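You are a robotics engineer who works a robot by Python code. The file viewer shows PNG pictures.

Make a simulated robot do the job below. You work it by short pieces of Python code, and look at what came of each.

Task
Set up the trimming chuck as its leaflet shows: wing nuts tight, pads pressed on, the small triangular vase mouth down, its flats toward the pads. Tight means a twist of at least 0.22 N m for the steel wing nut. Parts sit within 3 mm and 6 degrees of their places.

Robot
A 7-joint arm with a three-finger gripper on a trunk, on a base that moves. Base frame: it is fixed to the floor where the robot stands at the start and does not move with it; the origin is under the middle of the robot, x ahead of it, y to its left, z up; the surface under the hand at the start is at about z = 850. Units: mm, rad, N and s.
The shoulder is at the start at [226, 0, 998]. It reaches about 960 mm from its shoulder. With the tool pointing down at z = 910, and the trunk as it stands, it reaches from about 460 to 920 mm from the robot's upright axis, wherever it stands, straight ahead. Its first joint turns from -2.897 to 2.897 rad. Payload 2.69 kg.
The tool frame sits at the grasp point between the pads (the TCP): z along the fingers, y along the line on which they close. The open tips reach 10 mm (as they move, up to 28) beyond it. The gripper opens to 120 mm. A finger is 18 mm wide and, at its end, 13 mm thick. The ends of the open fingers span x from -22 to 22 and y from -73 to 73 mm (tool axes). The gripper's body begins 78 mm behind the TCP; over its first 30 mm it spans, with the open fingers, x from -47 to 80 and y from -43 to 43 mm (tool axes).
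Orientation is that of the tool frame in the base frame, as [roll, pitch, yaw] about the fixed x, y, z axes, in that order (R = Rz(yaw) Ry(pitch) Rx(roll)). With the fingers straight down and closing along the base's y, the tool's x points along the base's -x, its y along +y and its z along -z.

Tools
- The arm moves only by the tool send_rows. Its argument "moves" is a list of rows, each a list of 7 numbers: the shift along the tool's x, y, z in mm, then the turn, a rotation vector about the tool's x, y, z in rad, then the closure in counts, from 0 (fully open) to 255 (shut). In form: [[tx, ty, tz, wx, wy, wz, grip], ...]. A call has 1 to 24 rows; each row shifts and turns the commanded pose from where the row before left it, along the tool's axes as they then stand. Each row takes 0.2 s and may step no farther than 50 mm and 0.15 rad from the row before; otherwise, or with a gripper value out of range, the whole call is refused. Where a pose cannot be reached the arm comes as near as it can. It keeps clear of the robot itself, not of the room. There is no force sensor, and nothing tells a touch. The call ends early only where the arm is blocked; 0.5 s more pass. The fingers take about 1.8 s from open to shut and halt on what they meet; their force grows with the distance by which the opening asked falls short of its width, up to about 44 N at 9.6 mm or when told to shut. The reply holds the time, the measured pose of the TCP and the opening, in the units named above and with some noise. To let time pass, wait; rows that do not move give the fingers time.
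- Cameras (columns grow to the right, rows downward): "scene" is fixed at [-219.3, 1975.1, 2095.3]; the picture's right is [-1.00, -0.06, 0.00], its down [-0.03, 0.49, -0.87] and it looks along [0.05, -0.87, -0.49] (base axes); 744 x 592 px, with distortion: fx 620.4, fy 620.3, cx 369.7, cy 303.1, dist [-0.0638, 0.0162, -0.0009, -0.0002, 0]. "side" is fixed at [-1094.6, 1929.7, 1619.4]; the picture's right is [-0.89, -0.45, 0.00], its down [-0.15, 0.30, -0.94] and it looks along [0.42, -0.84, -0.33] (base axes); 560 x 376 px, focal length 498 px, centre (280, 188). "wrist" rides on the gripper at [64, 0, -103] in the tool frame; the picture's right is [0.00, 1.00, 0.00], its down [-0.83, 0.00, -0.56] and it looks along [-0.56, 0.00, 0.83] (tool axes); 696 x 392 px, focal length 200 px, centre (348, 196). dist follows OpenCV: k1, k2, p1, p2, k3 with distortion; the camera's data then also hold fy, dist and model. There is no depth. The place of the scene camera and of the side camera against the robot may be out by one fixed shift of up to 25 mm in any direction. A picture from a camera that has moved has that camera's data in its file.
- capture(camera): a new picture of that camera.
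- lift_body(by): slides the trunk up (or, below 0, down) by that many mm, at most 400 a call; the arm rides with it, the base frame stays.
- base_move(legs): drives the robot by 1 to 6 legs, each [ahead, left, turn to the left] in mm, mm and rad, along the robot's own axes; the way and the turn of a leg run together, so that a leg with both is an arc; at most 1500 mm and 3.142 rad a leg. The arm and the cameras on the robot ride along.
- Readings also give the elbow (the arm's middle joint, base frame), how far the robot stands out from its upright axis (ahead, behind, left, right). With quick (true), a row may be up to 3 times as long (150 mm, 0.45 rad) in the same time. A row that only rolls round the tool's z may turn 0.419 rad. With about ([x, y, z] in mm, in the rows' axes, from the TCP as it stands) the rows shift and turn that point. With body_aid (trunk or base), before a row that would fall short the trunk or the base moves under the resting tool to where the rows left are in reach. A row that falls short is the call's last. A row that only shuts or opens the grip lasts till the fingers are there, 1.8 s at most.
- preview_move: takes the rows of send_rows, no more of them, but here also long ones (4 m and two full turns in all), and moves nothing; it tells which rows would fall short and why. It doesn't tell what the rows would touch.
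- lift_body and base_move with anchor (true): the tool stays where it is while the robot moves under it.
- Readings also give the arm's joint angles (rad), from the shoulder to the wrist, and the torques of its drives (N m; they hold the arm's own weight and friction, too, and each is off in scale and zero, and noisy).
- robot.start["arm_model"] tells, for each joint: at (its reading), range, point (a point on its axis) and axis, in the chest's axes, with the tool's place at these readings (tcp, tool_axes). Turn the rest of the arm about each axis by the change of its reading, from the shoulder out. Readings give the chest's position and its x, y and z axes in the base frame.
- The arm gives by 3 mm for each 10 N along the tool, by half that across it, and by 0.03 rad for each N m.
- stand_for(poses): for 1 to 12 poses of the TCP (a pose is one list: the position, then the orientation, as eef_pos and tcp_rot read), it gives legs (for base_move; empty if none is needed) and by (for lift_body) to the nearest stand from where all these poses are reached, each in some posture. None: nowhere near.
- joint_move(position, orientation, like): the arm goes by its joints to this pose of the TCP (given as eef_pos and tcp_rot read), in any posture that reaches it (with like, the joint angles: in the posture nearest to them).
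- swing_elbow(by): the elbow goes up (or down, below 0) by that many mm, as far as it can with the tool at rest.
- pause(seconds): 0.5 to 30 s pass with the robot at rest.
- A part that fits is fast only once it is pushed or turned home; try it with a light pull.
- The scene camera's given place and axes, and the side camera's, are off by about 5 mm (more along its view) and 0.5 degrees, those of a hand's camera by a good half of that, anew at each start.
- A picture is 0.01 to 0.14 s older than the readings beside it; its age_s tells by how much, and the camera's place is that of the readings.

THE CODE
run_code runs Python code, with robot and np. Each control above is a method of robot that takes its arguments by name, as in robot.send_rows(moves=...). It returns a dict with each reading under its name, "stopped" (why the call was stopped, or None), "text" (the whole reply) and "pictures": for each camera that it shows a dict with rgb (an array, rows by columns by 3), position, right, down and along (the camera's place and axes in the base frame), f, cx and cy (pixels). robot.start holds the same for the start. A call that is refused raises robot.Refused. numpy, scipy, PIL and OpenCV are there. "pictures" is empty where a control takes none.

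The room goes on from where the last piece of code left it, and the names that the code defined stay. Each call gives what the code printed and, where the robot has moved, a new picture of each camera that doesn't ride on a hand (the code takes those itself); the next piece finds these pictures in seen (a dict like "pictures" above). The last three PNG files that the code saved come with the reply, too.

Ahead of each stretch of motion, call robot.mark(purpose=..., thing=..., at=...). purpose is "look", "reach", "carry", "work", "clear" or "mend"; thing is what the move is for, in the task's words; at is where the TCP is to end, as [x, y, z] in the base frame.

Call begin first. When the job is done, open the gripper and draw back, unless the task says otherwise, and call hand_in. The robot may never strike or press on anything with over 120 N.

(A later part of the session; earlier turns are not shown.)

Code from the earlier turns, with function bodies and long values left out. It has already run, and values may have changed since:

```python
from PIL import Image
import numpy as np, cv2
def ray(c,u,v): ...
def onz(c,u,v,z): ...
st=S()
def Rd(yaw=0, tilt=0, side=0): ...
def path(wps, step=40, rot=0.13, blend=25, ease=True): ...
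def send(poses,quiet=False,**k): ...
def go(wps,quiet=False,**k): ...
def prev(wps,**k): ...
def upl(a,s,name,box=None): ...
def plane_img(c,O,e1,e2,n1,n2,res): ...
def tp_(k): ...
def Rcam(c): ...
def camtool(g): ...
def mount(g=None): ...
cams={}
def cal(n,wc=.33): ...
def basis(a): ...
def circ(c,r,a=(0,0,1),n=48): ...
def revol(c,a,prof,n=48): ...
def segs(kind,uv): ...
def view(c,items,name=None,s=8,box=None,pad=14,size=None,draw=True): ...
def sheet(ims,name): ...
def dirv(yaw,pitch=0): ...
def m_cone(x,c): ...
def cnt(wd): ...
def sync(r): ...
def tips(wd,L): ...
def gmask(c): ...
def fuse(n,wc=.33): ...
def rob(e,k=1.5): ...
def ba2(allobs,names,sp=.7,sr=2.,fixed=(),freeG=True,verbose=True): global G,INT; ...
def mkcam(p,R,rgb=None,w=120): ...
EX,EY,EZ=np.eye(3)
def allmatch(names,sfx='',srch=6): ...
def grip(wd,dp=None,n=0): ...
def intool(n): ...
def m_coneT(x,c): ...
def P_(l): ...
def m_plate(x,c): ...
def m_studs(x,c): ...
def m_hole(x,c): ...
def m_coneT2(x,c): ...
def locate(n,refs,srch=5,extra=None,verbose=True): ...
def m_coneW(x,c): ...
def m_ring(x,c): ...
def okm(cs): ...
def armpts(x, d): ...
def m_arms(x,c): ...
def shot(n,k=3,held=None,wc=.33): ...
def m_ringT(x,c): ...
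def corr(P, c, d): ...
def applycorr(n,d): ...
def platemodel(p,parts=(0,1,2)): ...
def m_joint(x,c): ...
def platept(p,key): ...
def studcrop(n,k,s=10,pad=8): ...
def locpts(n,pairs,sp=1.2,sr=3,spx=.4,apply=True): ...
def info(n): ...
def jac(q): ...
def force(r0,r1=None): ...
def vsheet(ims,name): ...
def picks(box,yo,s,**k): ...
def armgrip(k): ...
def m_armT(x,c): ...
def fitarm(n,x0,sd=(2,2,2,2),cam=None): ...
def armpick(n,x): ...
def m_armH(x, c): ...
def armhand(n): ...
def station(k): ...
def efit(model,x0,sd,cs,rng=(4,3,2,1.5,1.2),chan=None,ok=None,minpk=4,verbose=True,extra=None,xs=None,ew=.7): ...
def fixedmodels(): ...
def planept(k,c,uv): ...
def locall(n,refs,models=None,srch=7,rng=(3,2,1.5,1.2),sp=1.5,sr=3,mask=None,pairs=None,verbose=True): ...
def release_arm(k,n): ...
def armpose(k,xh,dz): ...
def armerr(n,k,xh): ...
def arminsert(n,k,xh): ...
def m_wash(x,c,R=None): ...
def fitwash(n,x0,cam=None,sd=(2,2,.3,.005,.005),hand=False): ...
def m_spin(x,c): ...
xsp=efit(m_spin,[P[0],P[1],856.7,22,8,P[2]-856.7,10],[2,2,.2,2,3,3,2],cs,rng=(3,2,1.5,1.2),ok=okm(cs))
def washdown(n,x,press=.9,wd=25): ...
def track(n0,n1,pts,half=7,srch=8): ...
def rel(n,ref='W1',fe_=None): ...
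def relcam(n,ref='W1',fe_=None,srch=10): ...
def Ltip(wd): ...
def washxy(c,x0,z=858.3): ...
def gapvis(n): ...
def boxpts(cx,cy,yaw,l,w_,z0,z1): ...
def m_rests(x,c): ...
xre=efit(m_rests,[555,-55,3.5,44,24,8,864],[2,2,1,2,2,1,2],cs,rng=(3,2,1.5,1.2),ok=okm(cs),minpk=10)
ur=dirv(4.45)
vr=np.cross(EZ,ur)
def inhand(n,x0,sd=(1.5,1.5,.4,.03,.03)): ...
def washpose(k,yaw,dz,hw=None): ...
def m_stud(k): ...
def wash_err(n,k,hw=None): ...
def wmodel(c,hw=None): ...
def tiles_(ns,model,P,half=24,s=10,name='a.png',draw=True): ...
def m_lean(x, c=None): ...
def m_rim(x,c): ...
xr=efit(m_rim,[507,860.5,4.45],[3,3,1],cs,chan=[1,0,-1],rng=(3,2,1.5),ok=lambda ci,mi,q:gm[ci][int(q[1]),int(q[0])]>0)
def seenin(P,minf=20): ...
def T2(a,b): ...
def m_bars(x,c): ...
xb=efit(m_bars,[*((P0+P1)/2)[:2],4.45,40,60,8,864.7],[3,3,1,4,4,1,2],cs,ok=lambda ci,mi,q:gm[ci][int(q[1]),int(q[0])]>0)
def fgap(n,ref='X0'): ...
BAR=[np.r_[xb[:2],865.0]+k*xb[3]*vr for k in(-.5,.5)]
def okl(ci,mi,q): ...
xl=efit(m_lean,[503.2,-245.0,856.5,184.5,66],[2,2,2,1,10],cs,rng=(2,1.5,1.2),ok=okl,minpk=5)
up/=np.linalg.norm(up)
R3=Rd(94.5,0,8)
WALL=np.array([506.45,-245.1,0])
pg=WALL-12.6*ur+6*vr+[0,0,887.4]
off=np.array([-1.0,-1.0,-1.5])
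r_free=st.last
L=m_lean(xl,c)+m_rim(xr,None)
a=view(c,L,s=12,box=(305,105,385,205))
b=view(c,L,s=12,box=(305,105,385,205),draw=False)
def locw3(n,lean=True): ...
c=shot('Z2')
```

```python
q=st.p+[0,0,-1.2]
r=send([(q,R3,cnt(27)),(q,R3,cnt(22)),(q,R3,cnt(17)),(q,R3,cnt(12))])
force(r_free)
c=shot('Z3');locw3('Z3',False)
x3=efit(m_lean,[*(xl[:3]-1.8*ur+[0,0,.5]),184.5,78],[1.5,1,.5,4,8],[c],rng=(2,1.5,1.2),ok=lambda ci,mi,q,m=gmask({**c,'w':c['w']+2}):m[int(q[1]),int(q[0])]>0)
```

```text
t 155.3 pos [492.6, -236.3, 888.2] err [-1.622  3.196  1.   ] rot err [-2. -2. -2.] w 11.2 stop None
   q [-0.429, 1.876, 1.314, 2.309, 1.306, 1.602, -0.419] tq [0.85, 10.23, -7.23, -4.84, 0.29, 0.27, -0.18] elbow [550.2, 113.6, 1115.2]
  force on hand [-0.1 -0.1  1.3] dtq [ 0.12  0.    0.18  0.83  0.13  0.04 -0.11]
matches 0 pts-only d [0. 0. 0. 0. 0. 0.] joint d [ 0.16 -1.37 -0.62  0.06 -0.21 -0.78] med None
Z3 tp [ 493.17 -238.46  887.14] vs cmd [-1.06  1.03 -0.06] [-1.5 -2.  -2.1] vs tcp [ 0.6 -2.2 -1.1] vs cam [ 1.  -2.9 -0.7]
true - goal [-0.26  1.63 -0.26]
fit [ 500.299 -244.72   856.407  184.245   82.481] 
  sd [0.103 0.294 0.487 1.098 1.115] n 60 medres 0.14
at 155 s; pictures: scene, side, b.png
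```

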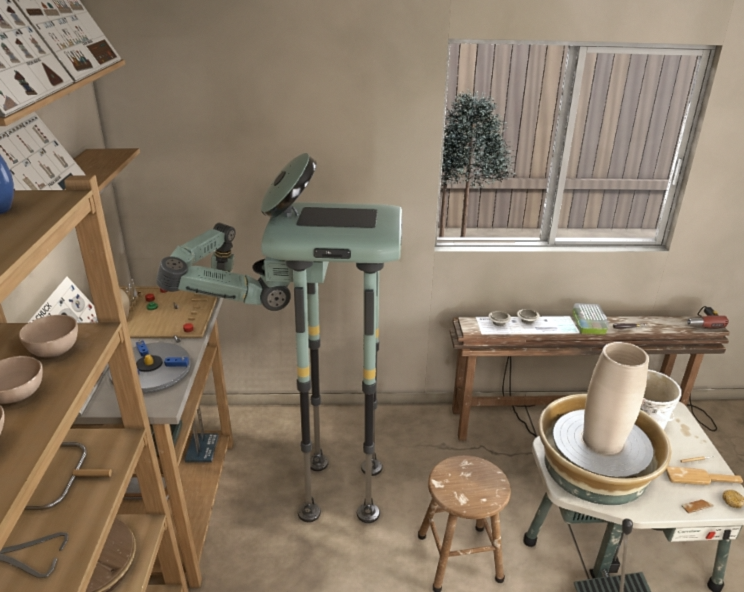

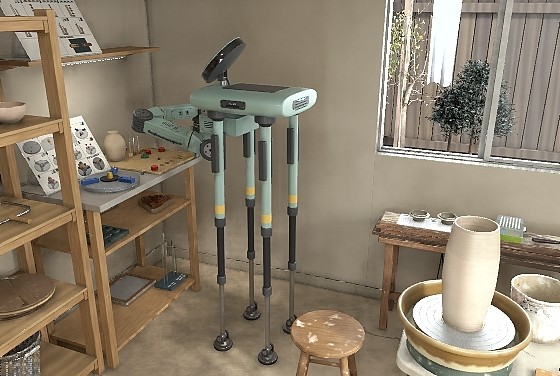

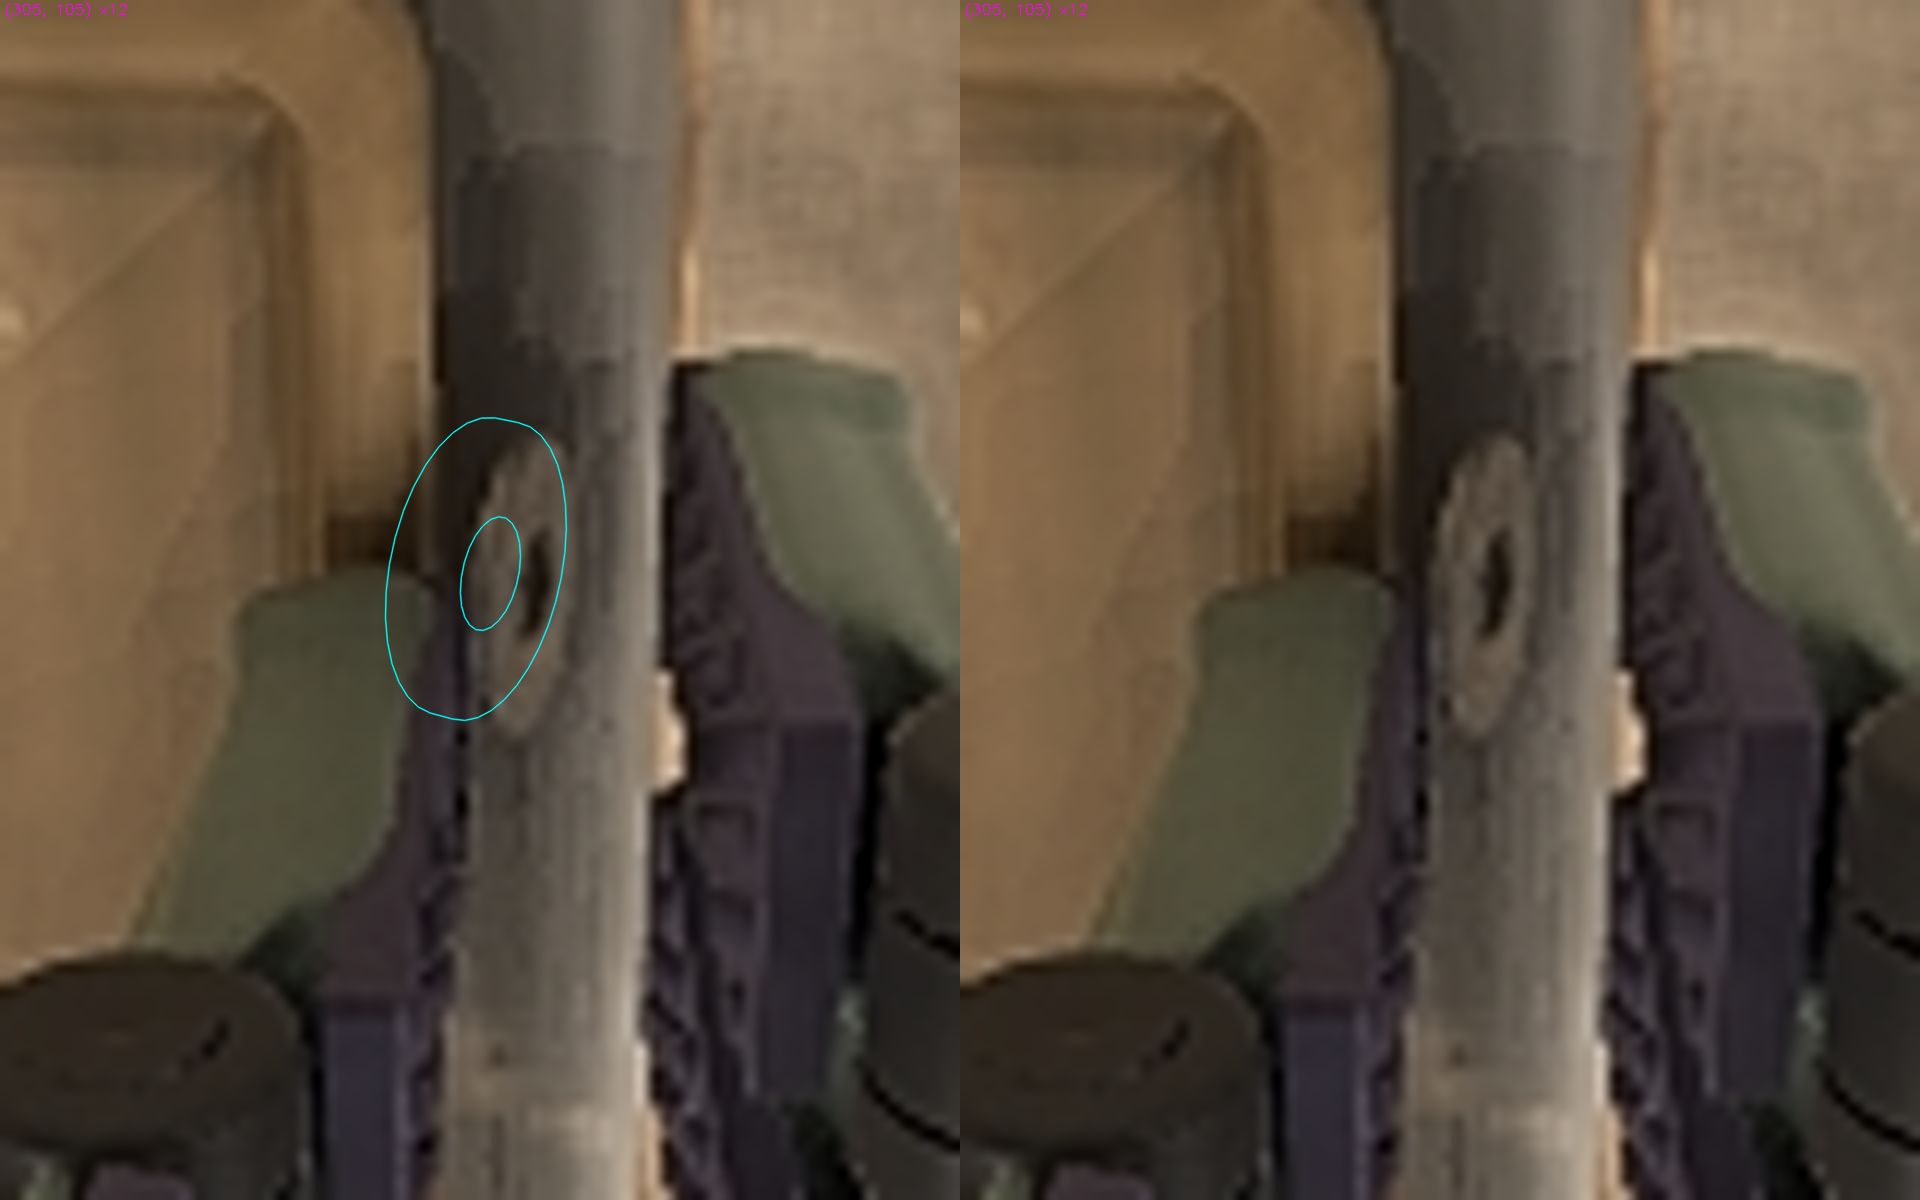

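```python
q=st.p+[0,-.4,-1.6]
r=send([(q,R3,st.g),(q,R3,255)])
force(r_free)
c=shot('Z4');locw3('Z4',False)
a=np.hstack([cams[n]['rgb'][115:195,320:383] for n in ('Z3','Z4')]);upl(a,14,'a.png')
```

```text
t 156.5 pos [492.3, -237.1, 887.5] err [-1.922  2.796  1.9  ] rot err [-2. -5. -3.] w 1.9 stop None
   q [-0.429, 1.876, 1.318, 2.311, 1.309, 1.602, -0.419] tq [1.49, 9.6, -6.64, -4.31, -0.42, -0.04, -0.17] elbow [550.2, 113.6, 1115.2]
  force on hand [2.5 0.2 3. ] dtq [ 0.76 -0.63  0.77  1.36 -0.58 -0.27 -0.1 ]
matches 0 pts-only d [0. 0. 0. 0. 0. 0.] joint d [ 0.52 -0.27 -0.1  -0.03  0.17  0.7 ] med None
Z4 tp [ 493.77 -238.59  886.98] vs cmd [-0.45  1.31  1.38] [-1.9 -4.  -1.6] vs tcp [ 1.5 -1.5 -0.5] vs cam [ 0.5 -0.6 -1.1]
true - goal [ 0.35  1.51 -0.42]
at 157 s; pictures: scene, side, b.png, a.png
```

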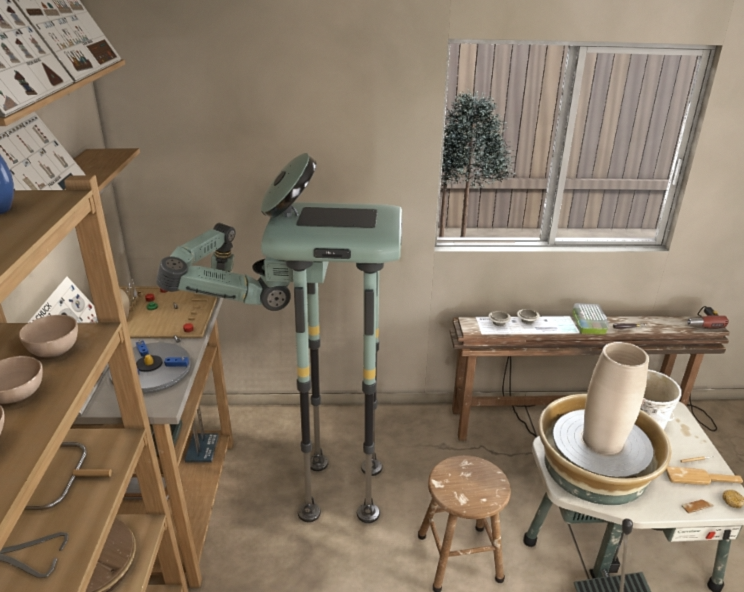

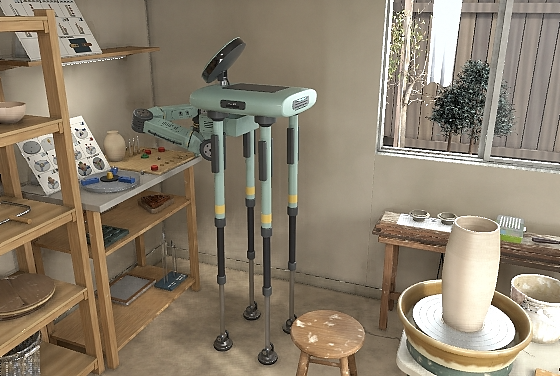

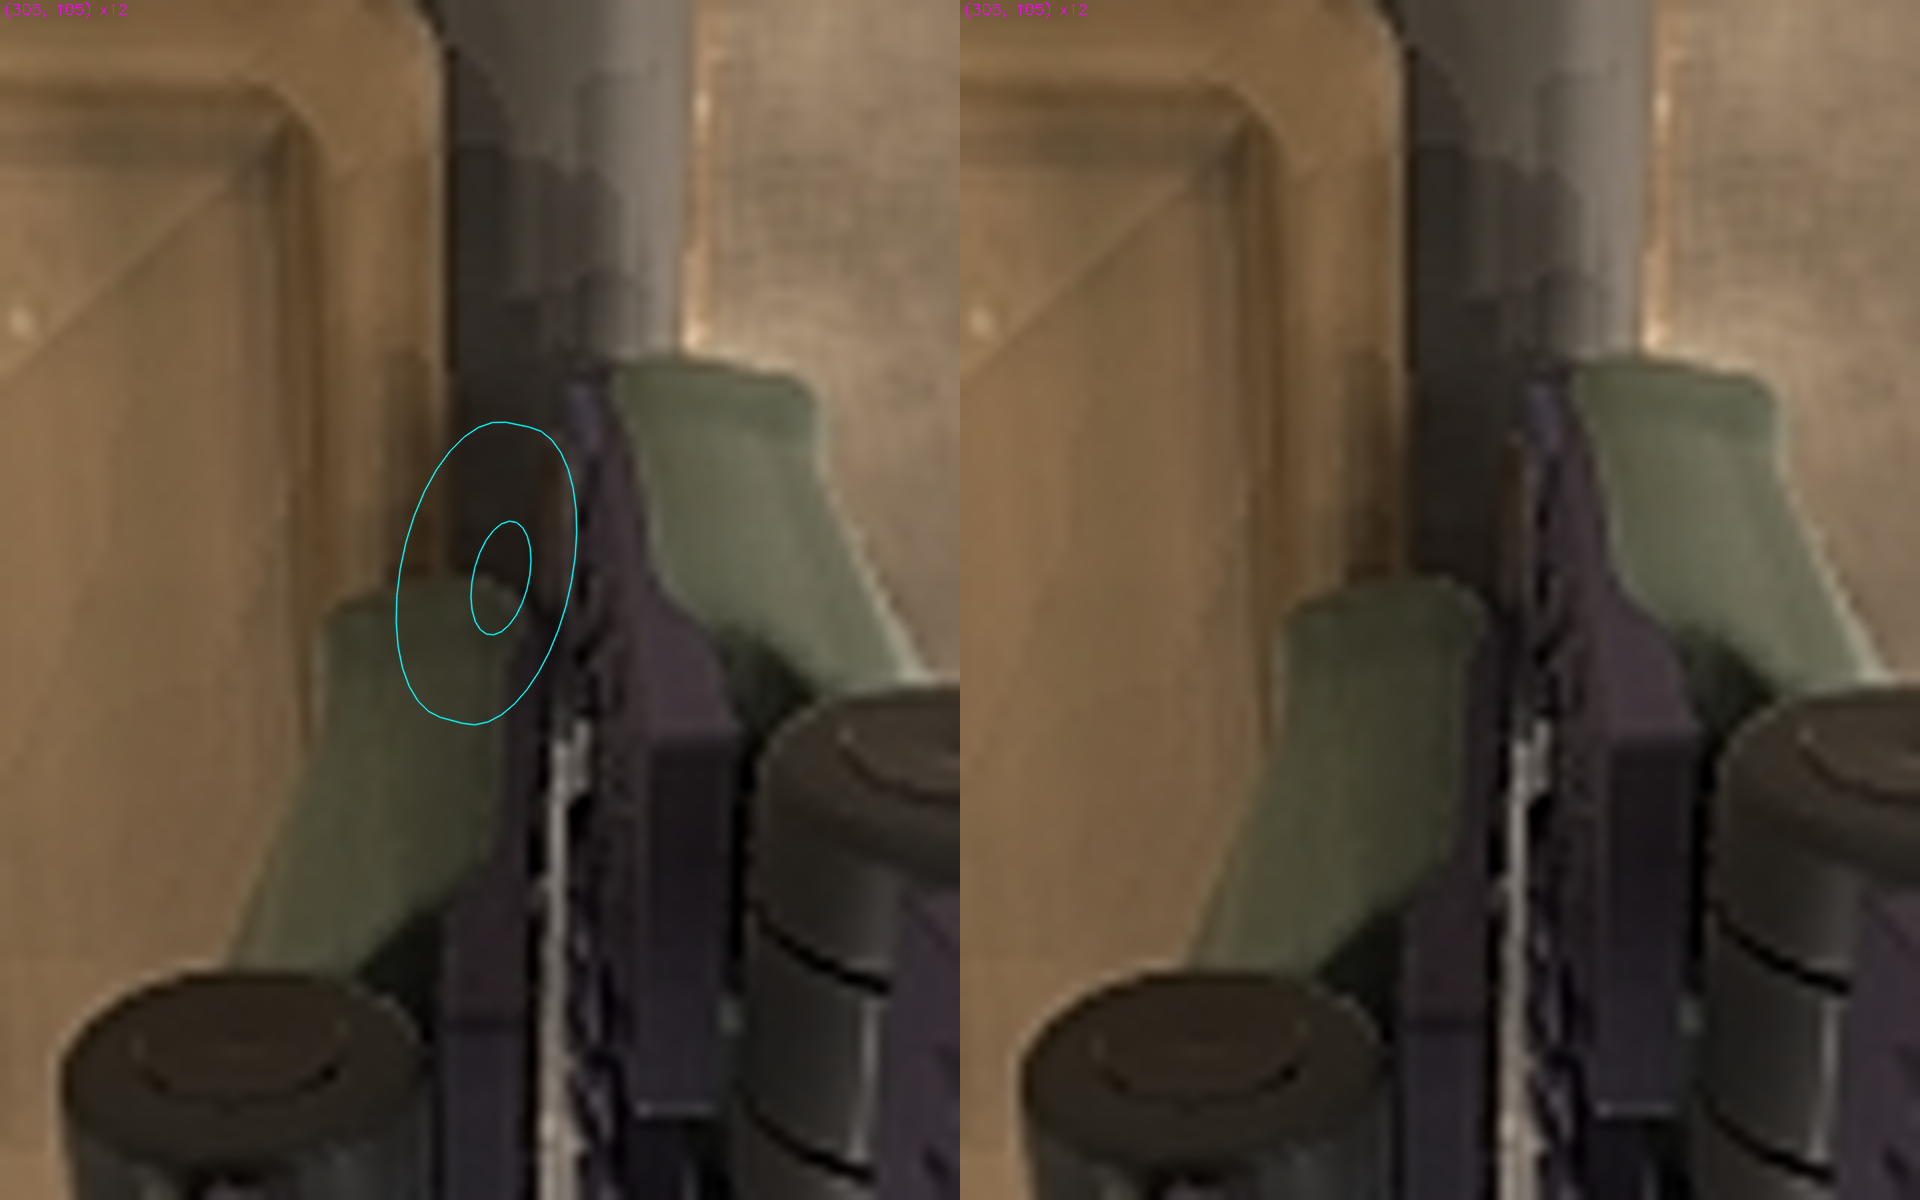

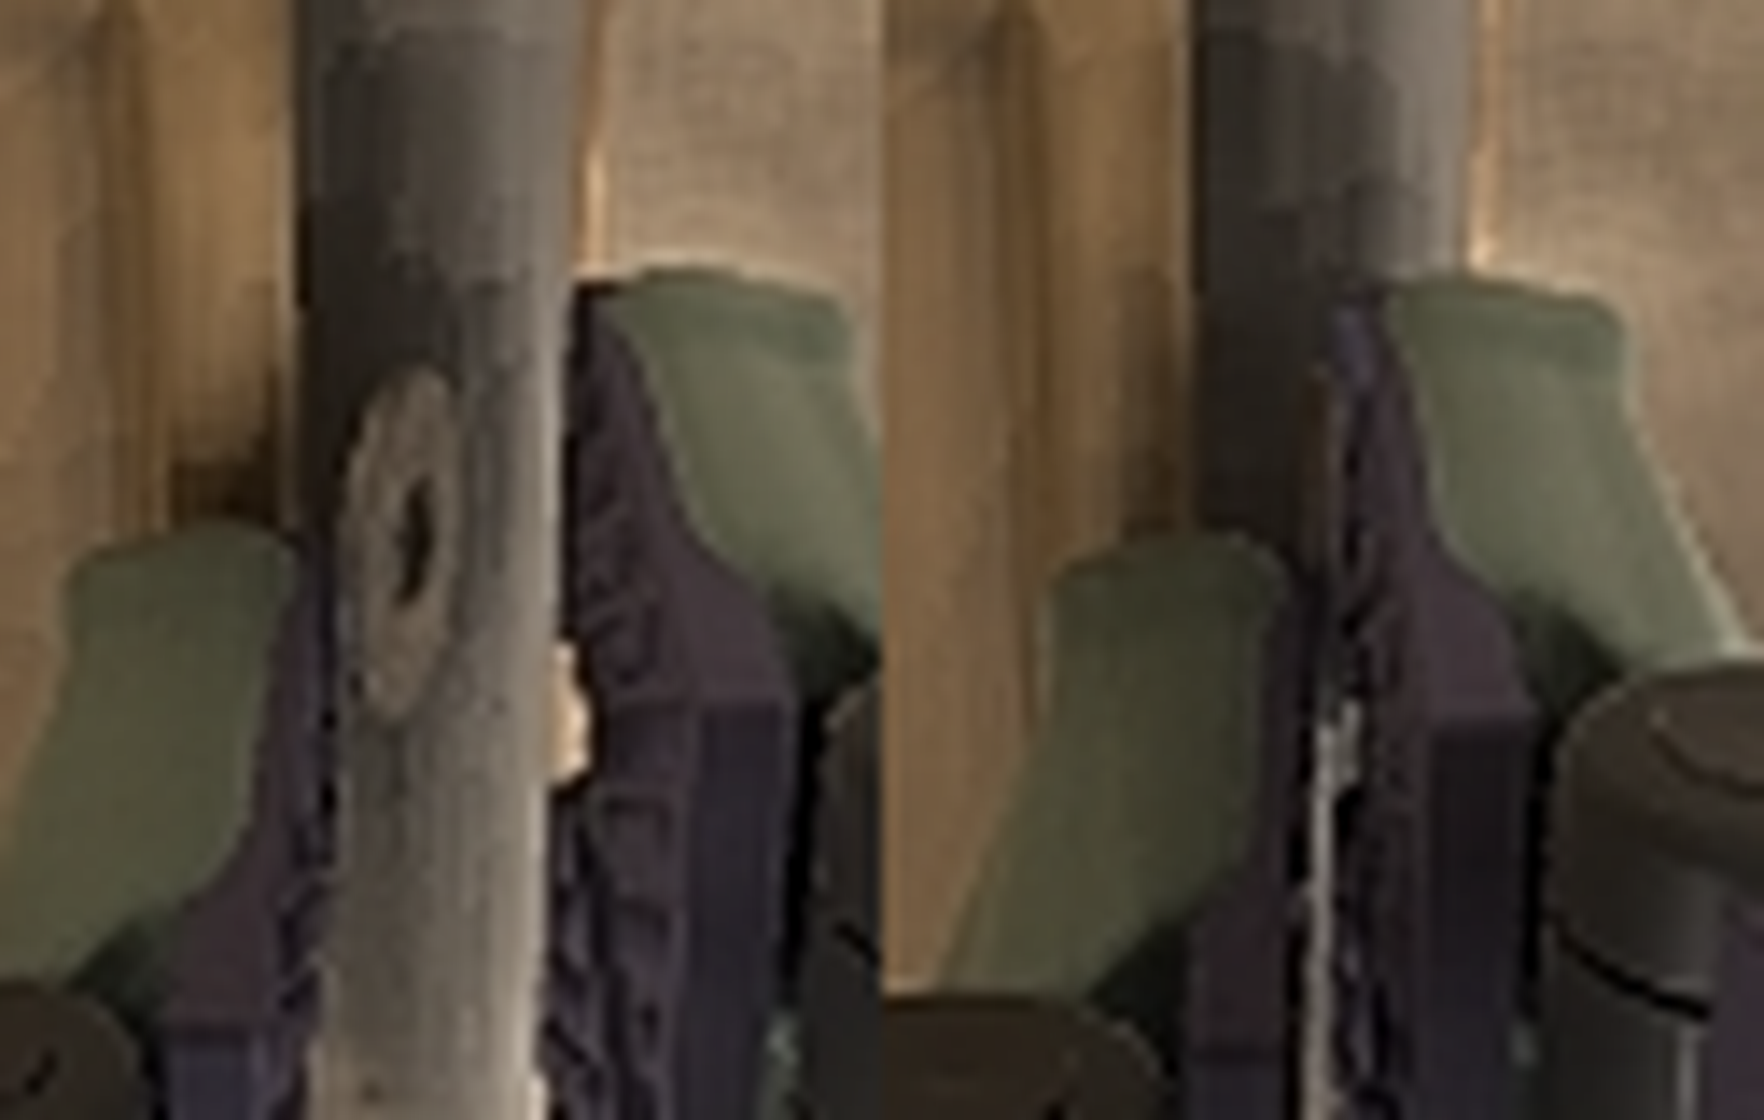

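```python
c=cams['Z4'];ct=intool('Z4')
d=[ray(ct,351.3,105+v/12-.5) for v in (432,735)];d=[a/np.linalg.norm(a) for a in d];b=(d[0]+d[1]);b/=np.linalg.norm(b)
rng_=9/np.sin(np.arccos(d[0]@d[1])/2);print('by size',ct['position']+b*rng_,'at z=31',ct['position']+b*(31-ct['position'][2])/b[2])
print('from Z3 fit',c['tR'].T@(np.array([498.3,-244.9,856.5])-c['tp']))
HV=np.array([6.2,0,31.0])
Rv=Rd(94.5,0,12);bot=BAR[0]+9*ur;pv=bot-Rv@(HV+[0,0,9]);print(pv)
robot.mark(purpose='carry',thing='washer',at=[float(v) for v in pv])
wps=[(st.p+[-1,0,24],None,None),(np.r_[pv[:2],pv[2]+10],Rv,None),(pv+[0,0,4],None,None)]
r=go(wps,step=18,blend=10)
r_free=st.last
c=shot('Z5');locall('Z5',[],models=m_bars(xb,None)+m_rests(xre,None)+m_spin(xsp,None))
e=c['tp']+c['tR']@(HV+[0,0,9])-bot;print('bottom rel target',e.round(2),'along',e@ur,'across',e@vr)
a=view(c,m_bars(xb,None),s=9,box=(295,105,400,205));b=view(c,m_bars(xb,None),s=9,box=(295,105,400,205),draw=False)
Image.fromarray(np.hstack([a,b])).save('b.png')
```

```text
by size [ 5.984  0.102 33.452] at z=31 [ 6.974  0.054 31.   ]
from Z3 fit [ 6.576  0.373 30.762]
[ 568.651 -196.16   904.126]
t 158.5 pos [565.6, -194.3, 906.9] err [-3.051  1.86  -1.226] rot err [-1. -0. -5.] w 1.9 stop None
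   q [-0.59, 1.861, 1.288, 2.236, 1.375, 1.646, -0.185] tq [0.31, 11.53, -8.23, -4.87, 0.33, 0.23, -0.14] elbow [528.9, 164.9, 1111.1]
matches 0 pts-only d [0. 0. 0. 0. 0. 0.] joint d [ 0.34 -1.84 -0.66  0.23  1.   -0.21] med None
Z5 tp [ 566.95 -196.41  907.19] vs cmd [-1.7  -0.25 -0.94] [-0.9  0.5 -2.9] vs tcp [ 1.4 -2.1  0.3] vs cam [ 1.3 -3.1 -1.3]
bottom rel target [-1.73 -0.31  3.06] along -1.751816916824596 across -0.17617191843410004
at 159 s; pictures: scene, side, b.png
```

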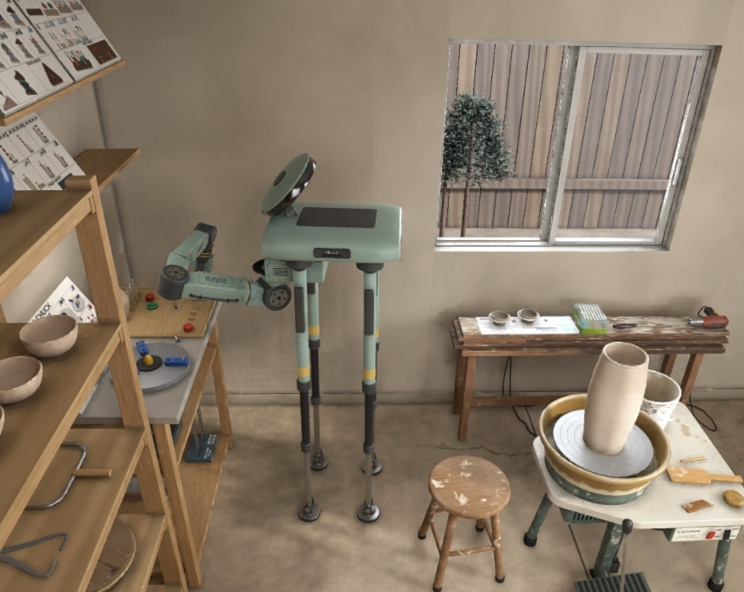

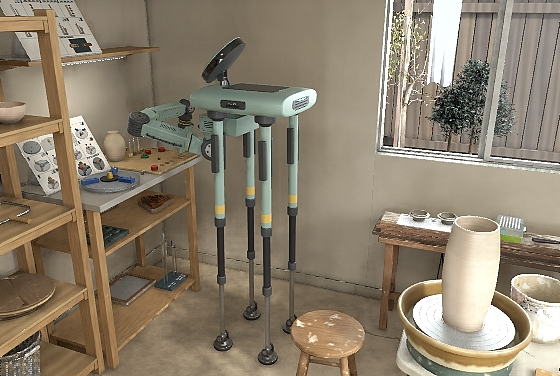

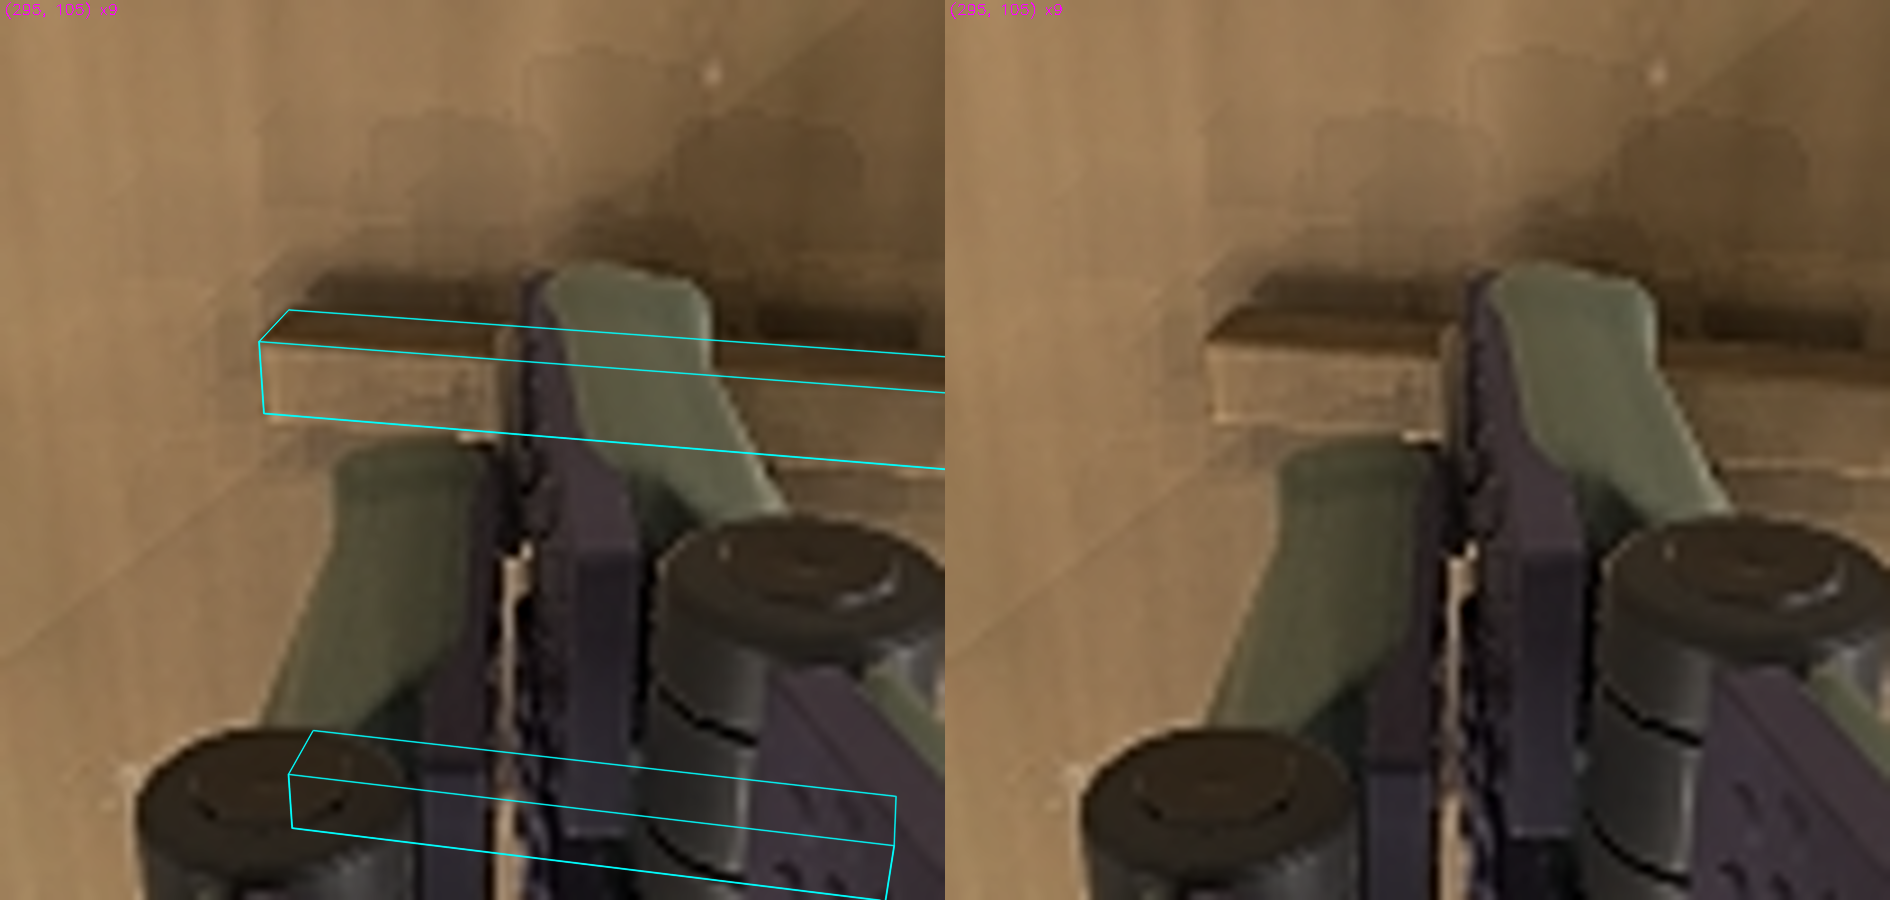

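```python
q=st.p+1.0*vr+[0,0,-3.3]
r=send([(q+[0,0,1.2],Rv,255),(q,Rv,255)]+[(q,Rv,cnt(w_)) for w_ in (9,16,23)]+[(q+[0,0,1],Rv,cnt(29)),(q+[0,0,3],Rv,cnt(34))])
c=shot('Z6');locall('Z6',[],models=m_bars(xb,None)+m_rests(xre,None)+m_spin(xsp,None))
a=view(c,m_bars(xb,None),s=9,box=(295,105,400,205));b=view(c,m_bars(xb,None),s=9,box=(295,105,400,205),draw=False)
Image.fromarray(np.hstack([a,b])).save('b.png')
```

```text
t 160.7 pos [567.5, -194.4, 907.6] err [-1.073  0.763 -0.226] rot err [-1. -0. -3.] w 34.0 stop None
   q [-0.595, 1.861, 1.288, 2.238, 1.377, 1.644, -0.183] tq [0.52, 11.2, -8.3, -5.85, 0.22, 0.38, -0.14] elbow [529.6, 163.2, 1112.8]
matches 0 pts-only d [0. 0. 0. 0. 0. 0.] joint d [-0.5  -0.91 -0.96  0.07  0.79 -0.29] med None
Z6 tp [ 567.   -194.78  906.62] vs cmd [-1.57  0.38 -1.2 ] [-1.   0.5 -2.2] vs tcp [-0.5 -0.4 -1. ] vs cam [ 0.6 -2.7 -0.7]
at 161 s; pictures: scene, side, b.png
```

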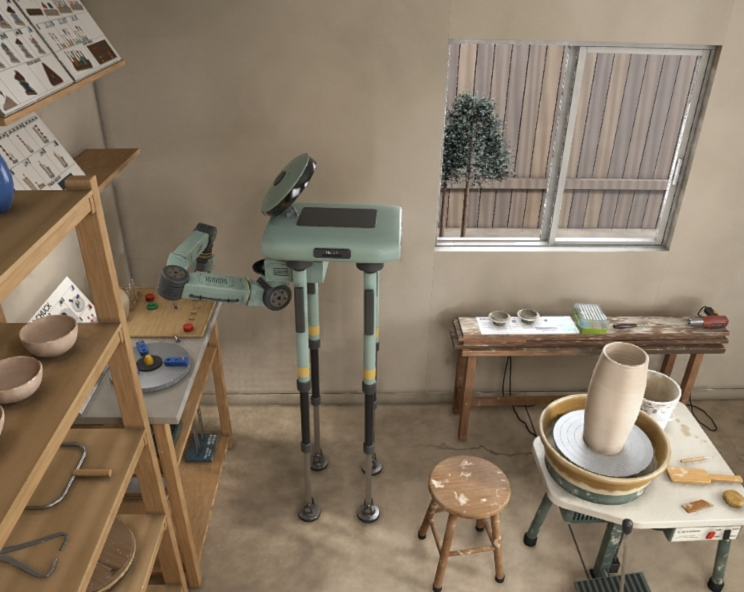

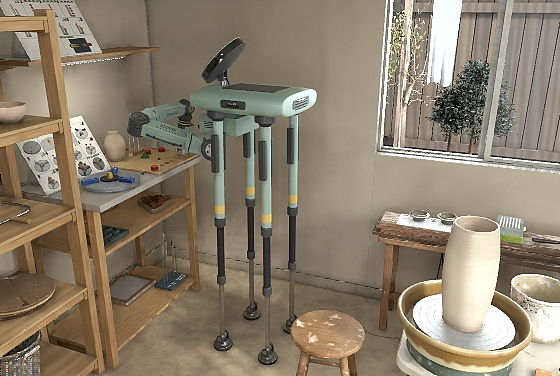

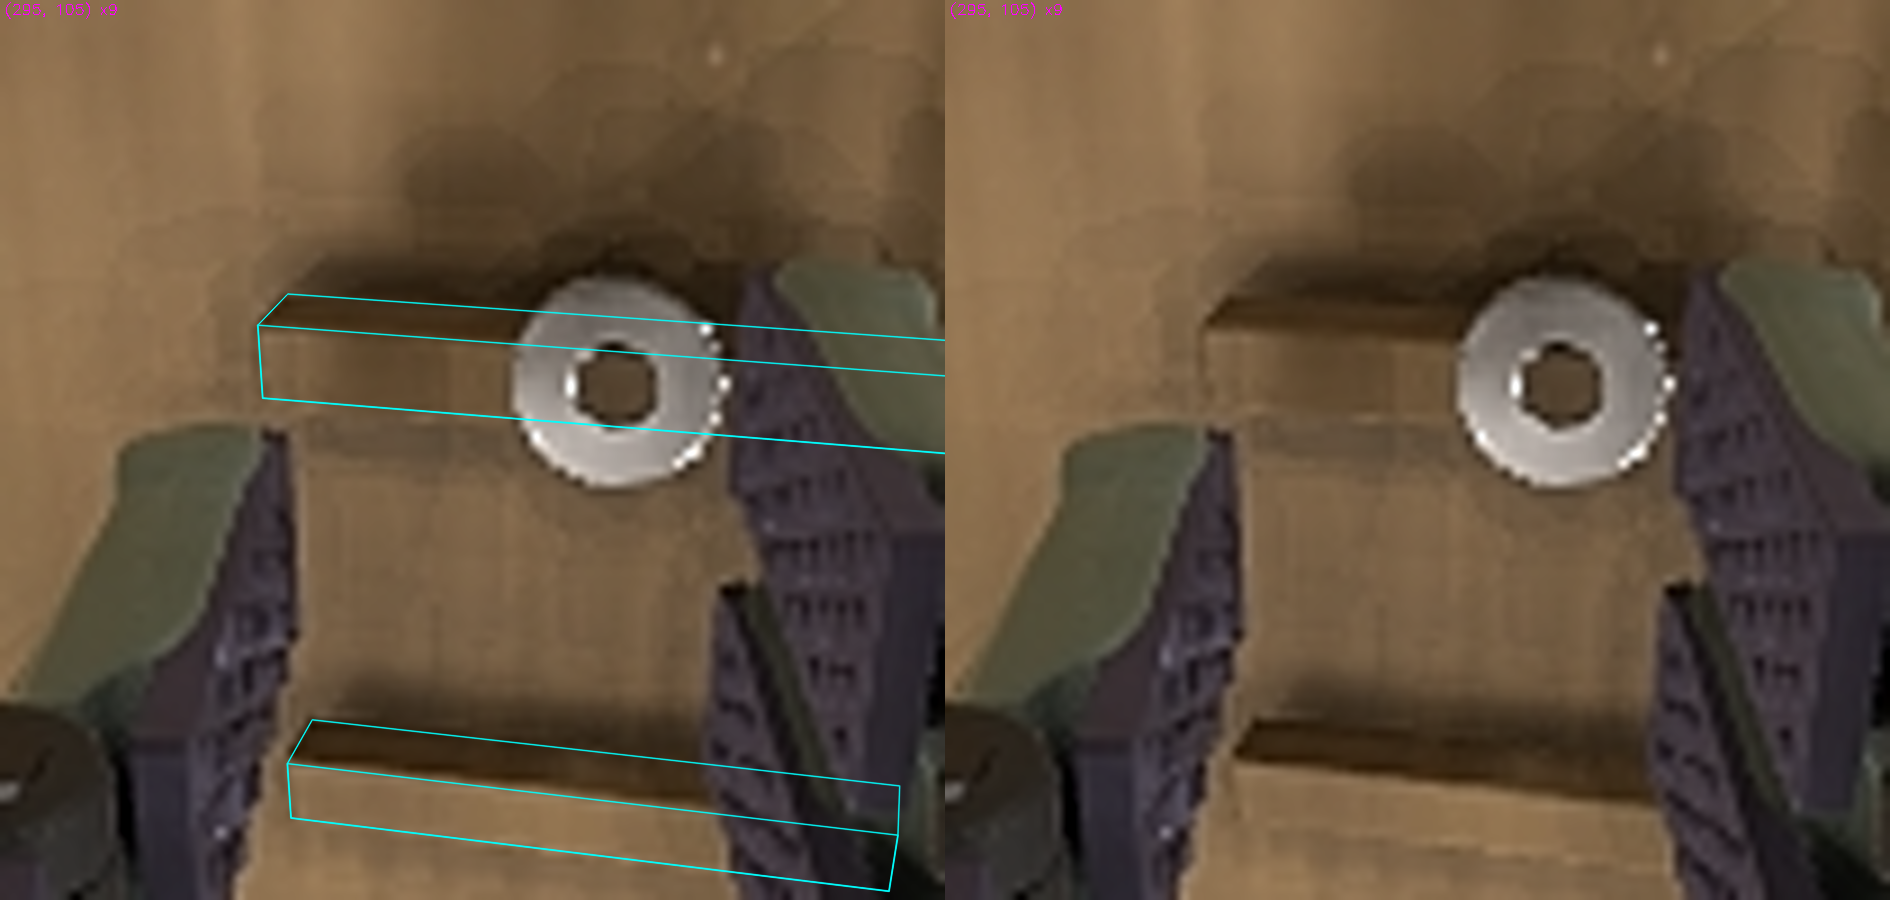

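```python
c=cams['Z6'];q=onz(c,295+616/9-.5,105+386/9-.5,866.6)
x,im=fitwash('Z6',[*q,0,0],sd=(2,2,.3,.005,.005));W3=x[:3].copy();print((W3-BAR[0])@vr)
Rb=Rd(184.45);pw=W3-Rb@np.array([6.3,0,22.6]);off=np.array([-1.0,0,-.8])
robot.mark(purpose='reach',thing='washer',at=[float(v) for v in pw])
ps=path([(pw-off+[0,0,16],Rd(150),cnt(30)),(pw-off+[0,0,9],Rb,cnt(26))],step=10,rot=.145)
ps+=[(pw-off+[0,0,4],Rb,cnt(26)),(pw-off,Rb,cnt(26))]
r=send(ps)
c=shot('Z7');locall('Z7',[],models=m_bars(xb,None)+m_rests(xre,None)+m_spin(xsp,None))
x,im=fitwash('Z7',x,sd=(2,2,.3,.005,.005));t=c['tR'].T@(x[:3]-c['tp']);print(t)
Image.fromarray(im).save('b.png')
```

```text
fit [ 567.06  -203.086  866.6     -0.       0.   ] 
  sd [0.096 0.154 0.292 0.005 0.005] n 103 medres 0.19
-0.5891669266443614
t 163.8 pos [560.4, -202.6, 890.8] err [-1.379  0.975  0.8  ] rot err [ 1. -1. -4.] w 26.2 stop None
   q [-0.586, 1.918, 1.389, 2.128, 1.183, 1.534, -1.641] tq [0.63, 11.33, -8.45, -5.58, 0.02, 0.14, -0.08] elbow [528.8, 154.0, 1127.2]
matches 0 pts-only d [0. 0. 0. 0. 0. 0.] joint d [-0.3  -1.69  0.53  1.17  0.2  -2.58] med None
Z7 tp [ 560.89 -204.12  890.72] vs cmd [-0.89 -0.54  0.72] [ 1.3 -1.3 -4.2] vs tcp [ 0.5 -1.5 -0.1] vs cam [-0.5 -3.   1. ]
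fit [ 566.277 -203.14   866.638   -0.       0.   ] 
  sd [0.15  0.084 0.286 0.005 0.005] n 110 medres 0.16
[ 5.412 -0.55  24.09 ]
at 164 s; pictures: scene, side, b.png
```

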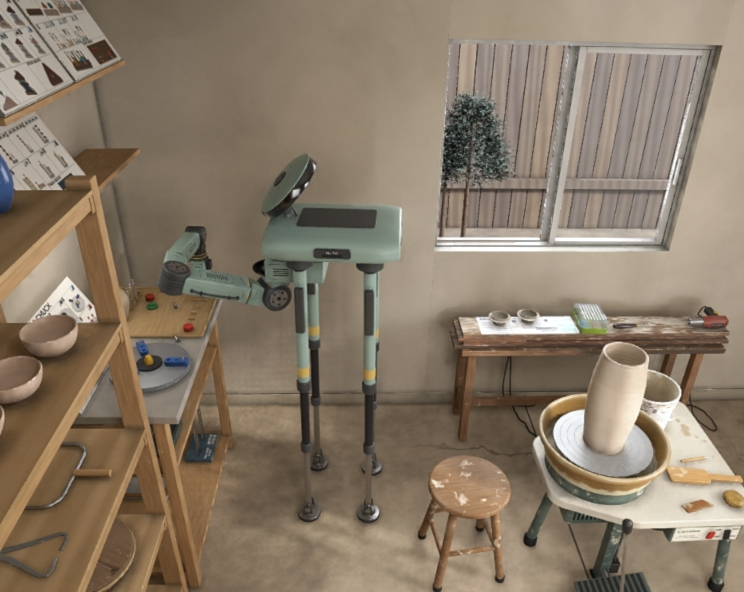

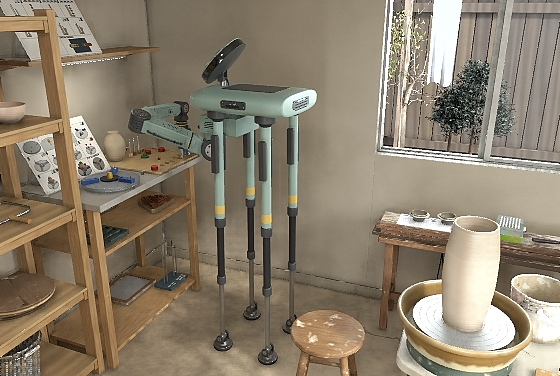

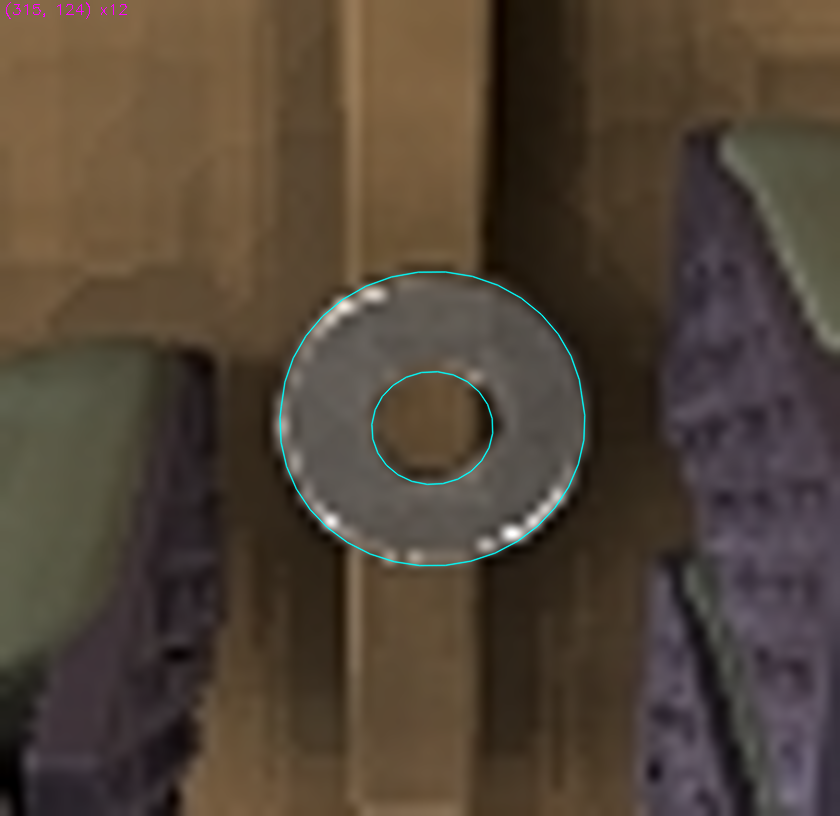

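```python
q=st.p+st.R@np.array([-.8,-.4,1.2])
r=send([(q,Rb,st.g),(q,Rb,222)])
c=shot('Z8');h,im=inhand('Z8',[6.2,0,22.9,0,0],sd=(1.5,1.5,.4,.01,.01));HW=h[:3].copy()
pA,RA=washpose('A',150,4.5)
robot.mark(purpose='carry',thing='washer',at=[float(v) for v in washpose('A',150,-6)[0]])
wps=[(st.p+[0,5,40],None,None),([510,150,965],Rd(158),None),(pA+[2,-15,25],RA,None),(pA,RA,None)]
prev(wps)
if r['gripper_width']>16.8:
    r=go(wps,step=45,blend=40)
    c=shot('Z9',held=revol(HW,EZ,[(-1,10),(3,10)],16));locall('Z9',[])
    e=wash_err('Z9','A')
    upl(c['rgb'],2.5,'a.png')
    a=view(c,m_stud('A')+wmodel(c),s=16,pad=14);b=view(c,m_stud('A')+wmodel(c),s=16,pad=14,draw=False)
    Image.fromarray(np.hstack([a,b])).save('b.png')
```

```text
t 164.5 pos [559.3, -201.6, 889.5] err [-1.651  1.638  0.7  ] rot err [-1. -1. -4.] w 17.9 stop None
   q [-0.59, 1.916, 1.391, 2.135, 1.187, 1.531, -1.642] tq [0.55, 11.73, -8.31, -5.42, 0.01, 0.23, -0.17] elbow [525.0, 156.8, 1124.6]
fit [ 5.981 -0.198 22.83   0.001 -0.001] 
  sd [0.18  0.094 0.372 0.01  0.01 ] n 99 medres 0.15
every row is in reach
t 167.9 pos [481.1, 300.0, 925.7] err [ 1.899  2.787 -3.036] rot err [ 0. -1. -0.] w 17.9 stop None
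   q [-1.948, 1.791, 1.244, 2.079, 1.213, 1.737, 0.326] tq [0.49, 12.52, -8.59, -4.38, -0.02, 0.18, -0.14] elbow [129.3, 337.0, 1087.7]
matches 0 pts-only d [0. 0. 0. 0. 0. 0.] joint d [ 1.36 -0.77 -2.47 -0.59 -0.43  2.61] med None
Z9 tp [482.16 298.04 924.06] vs cmd [ 2.96  0.83 -4.68] [-0.9 -1.7  2.4] vs tcp [ 1.1 -2.  -1.6] vs cam [ 0.1 -1.2 -1.1]
washer bottom rel stud top [ 3.01  0.82 -0.17] tool [ 2.2  -2.21  0.17]
at 168 s; pictures: scene, side, a.png, b.png
```

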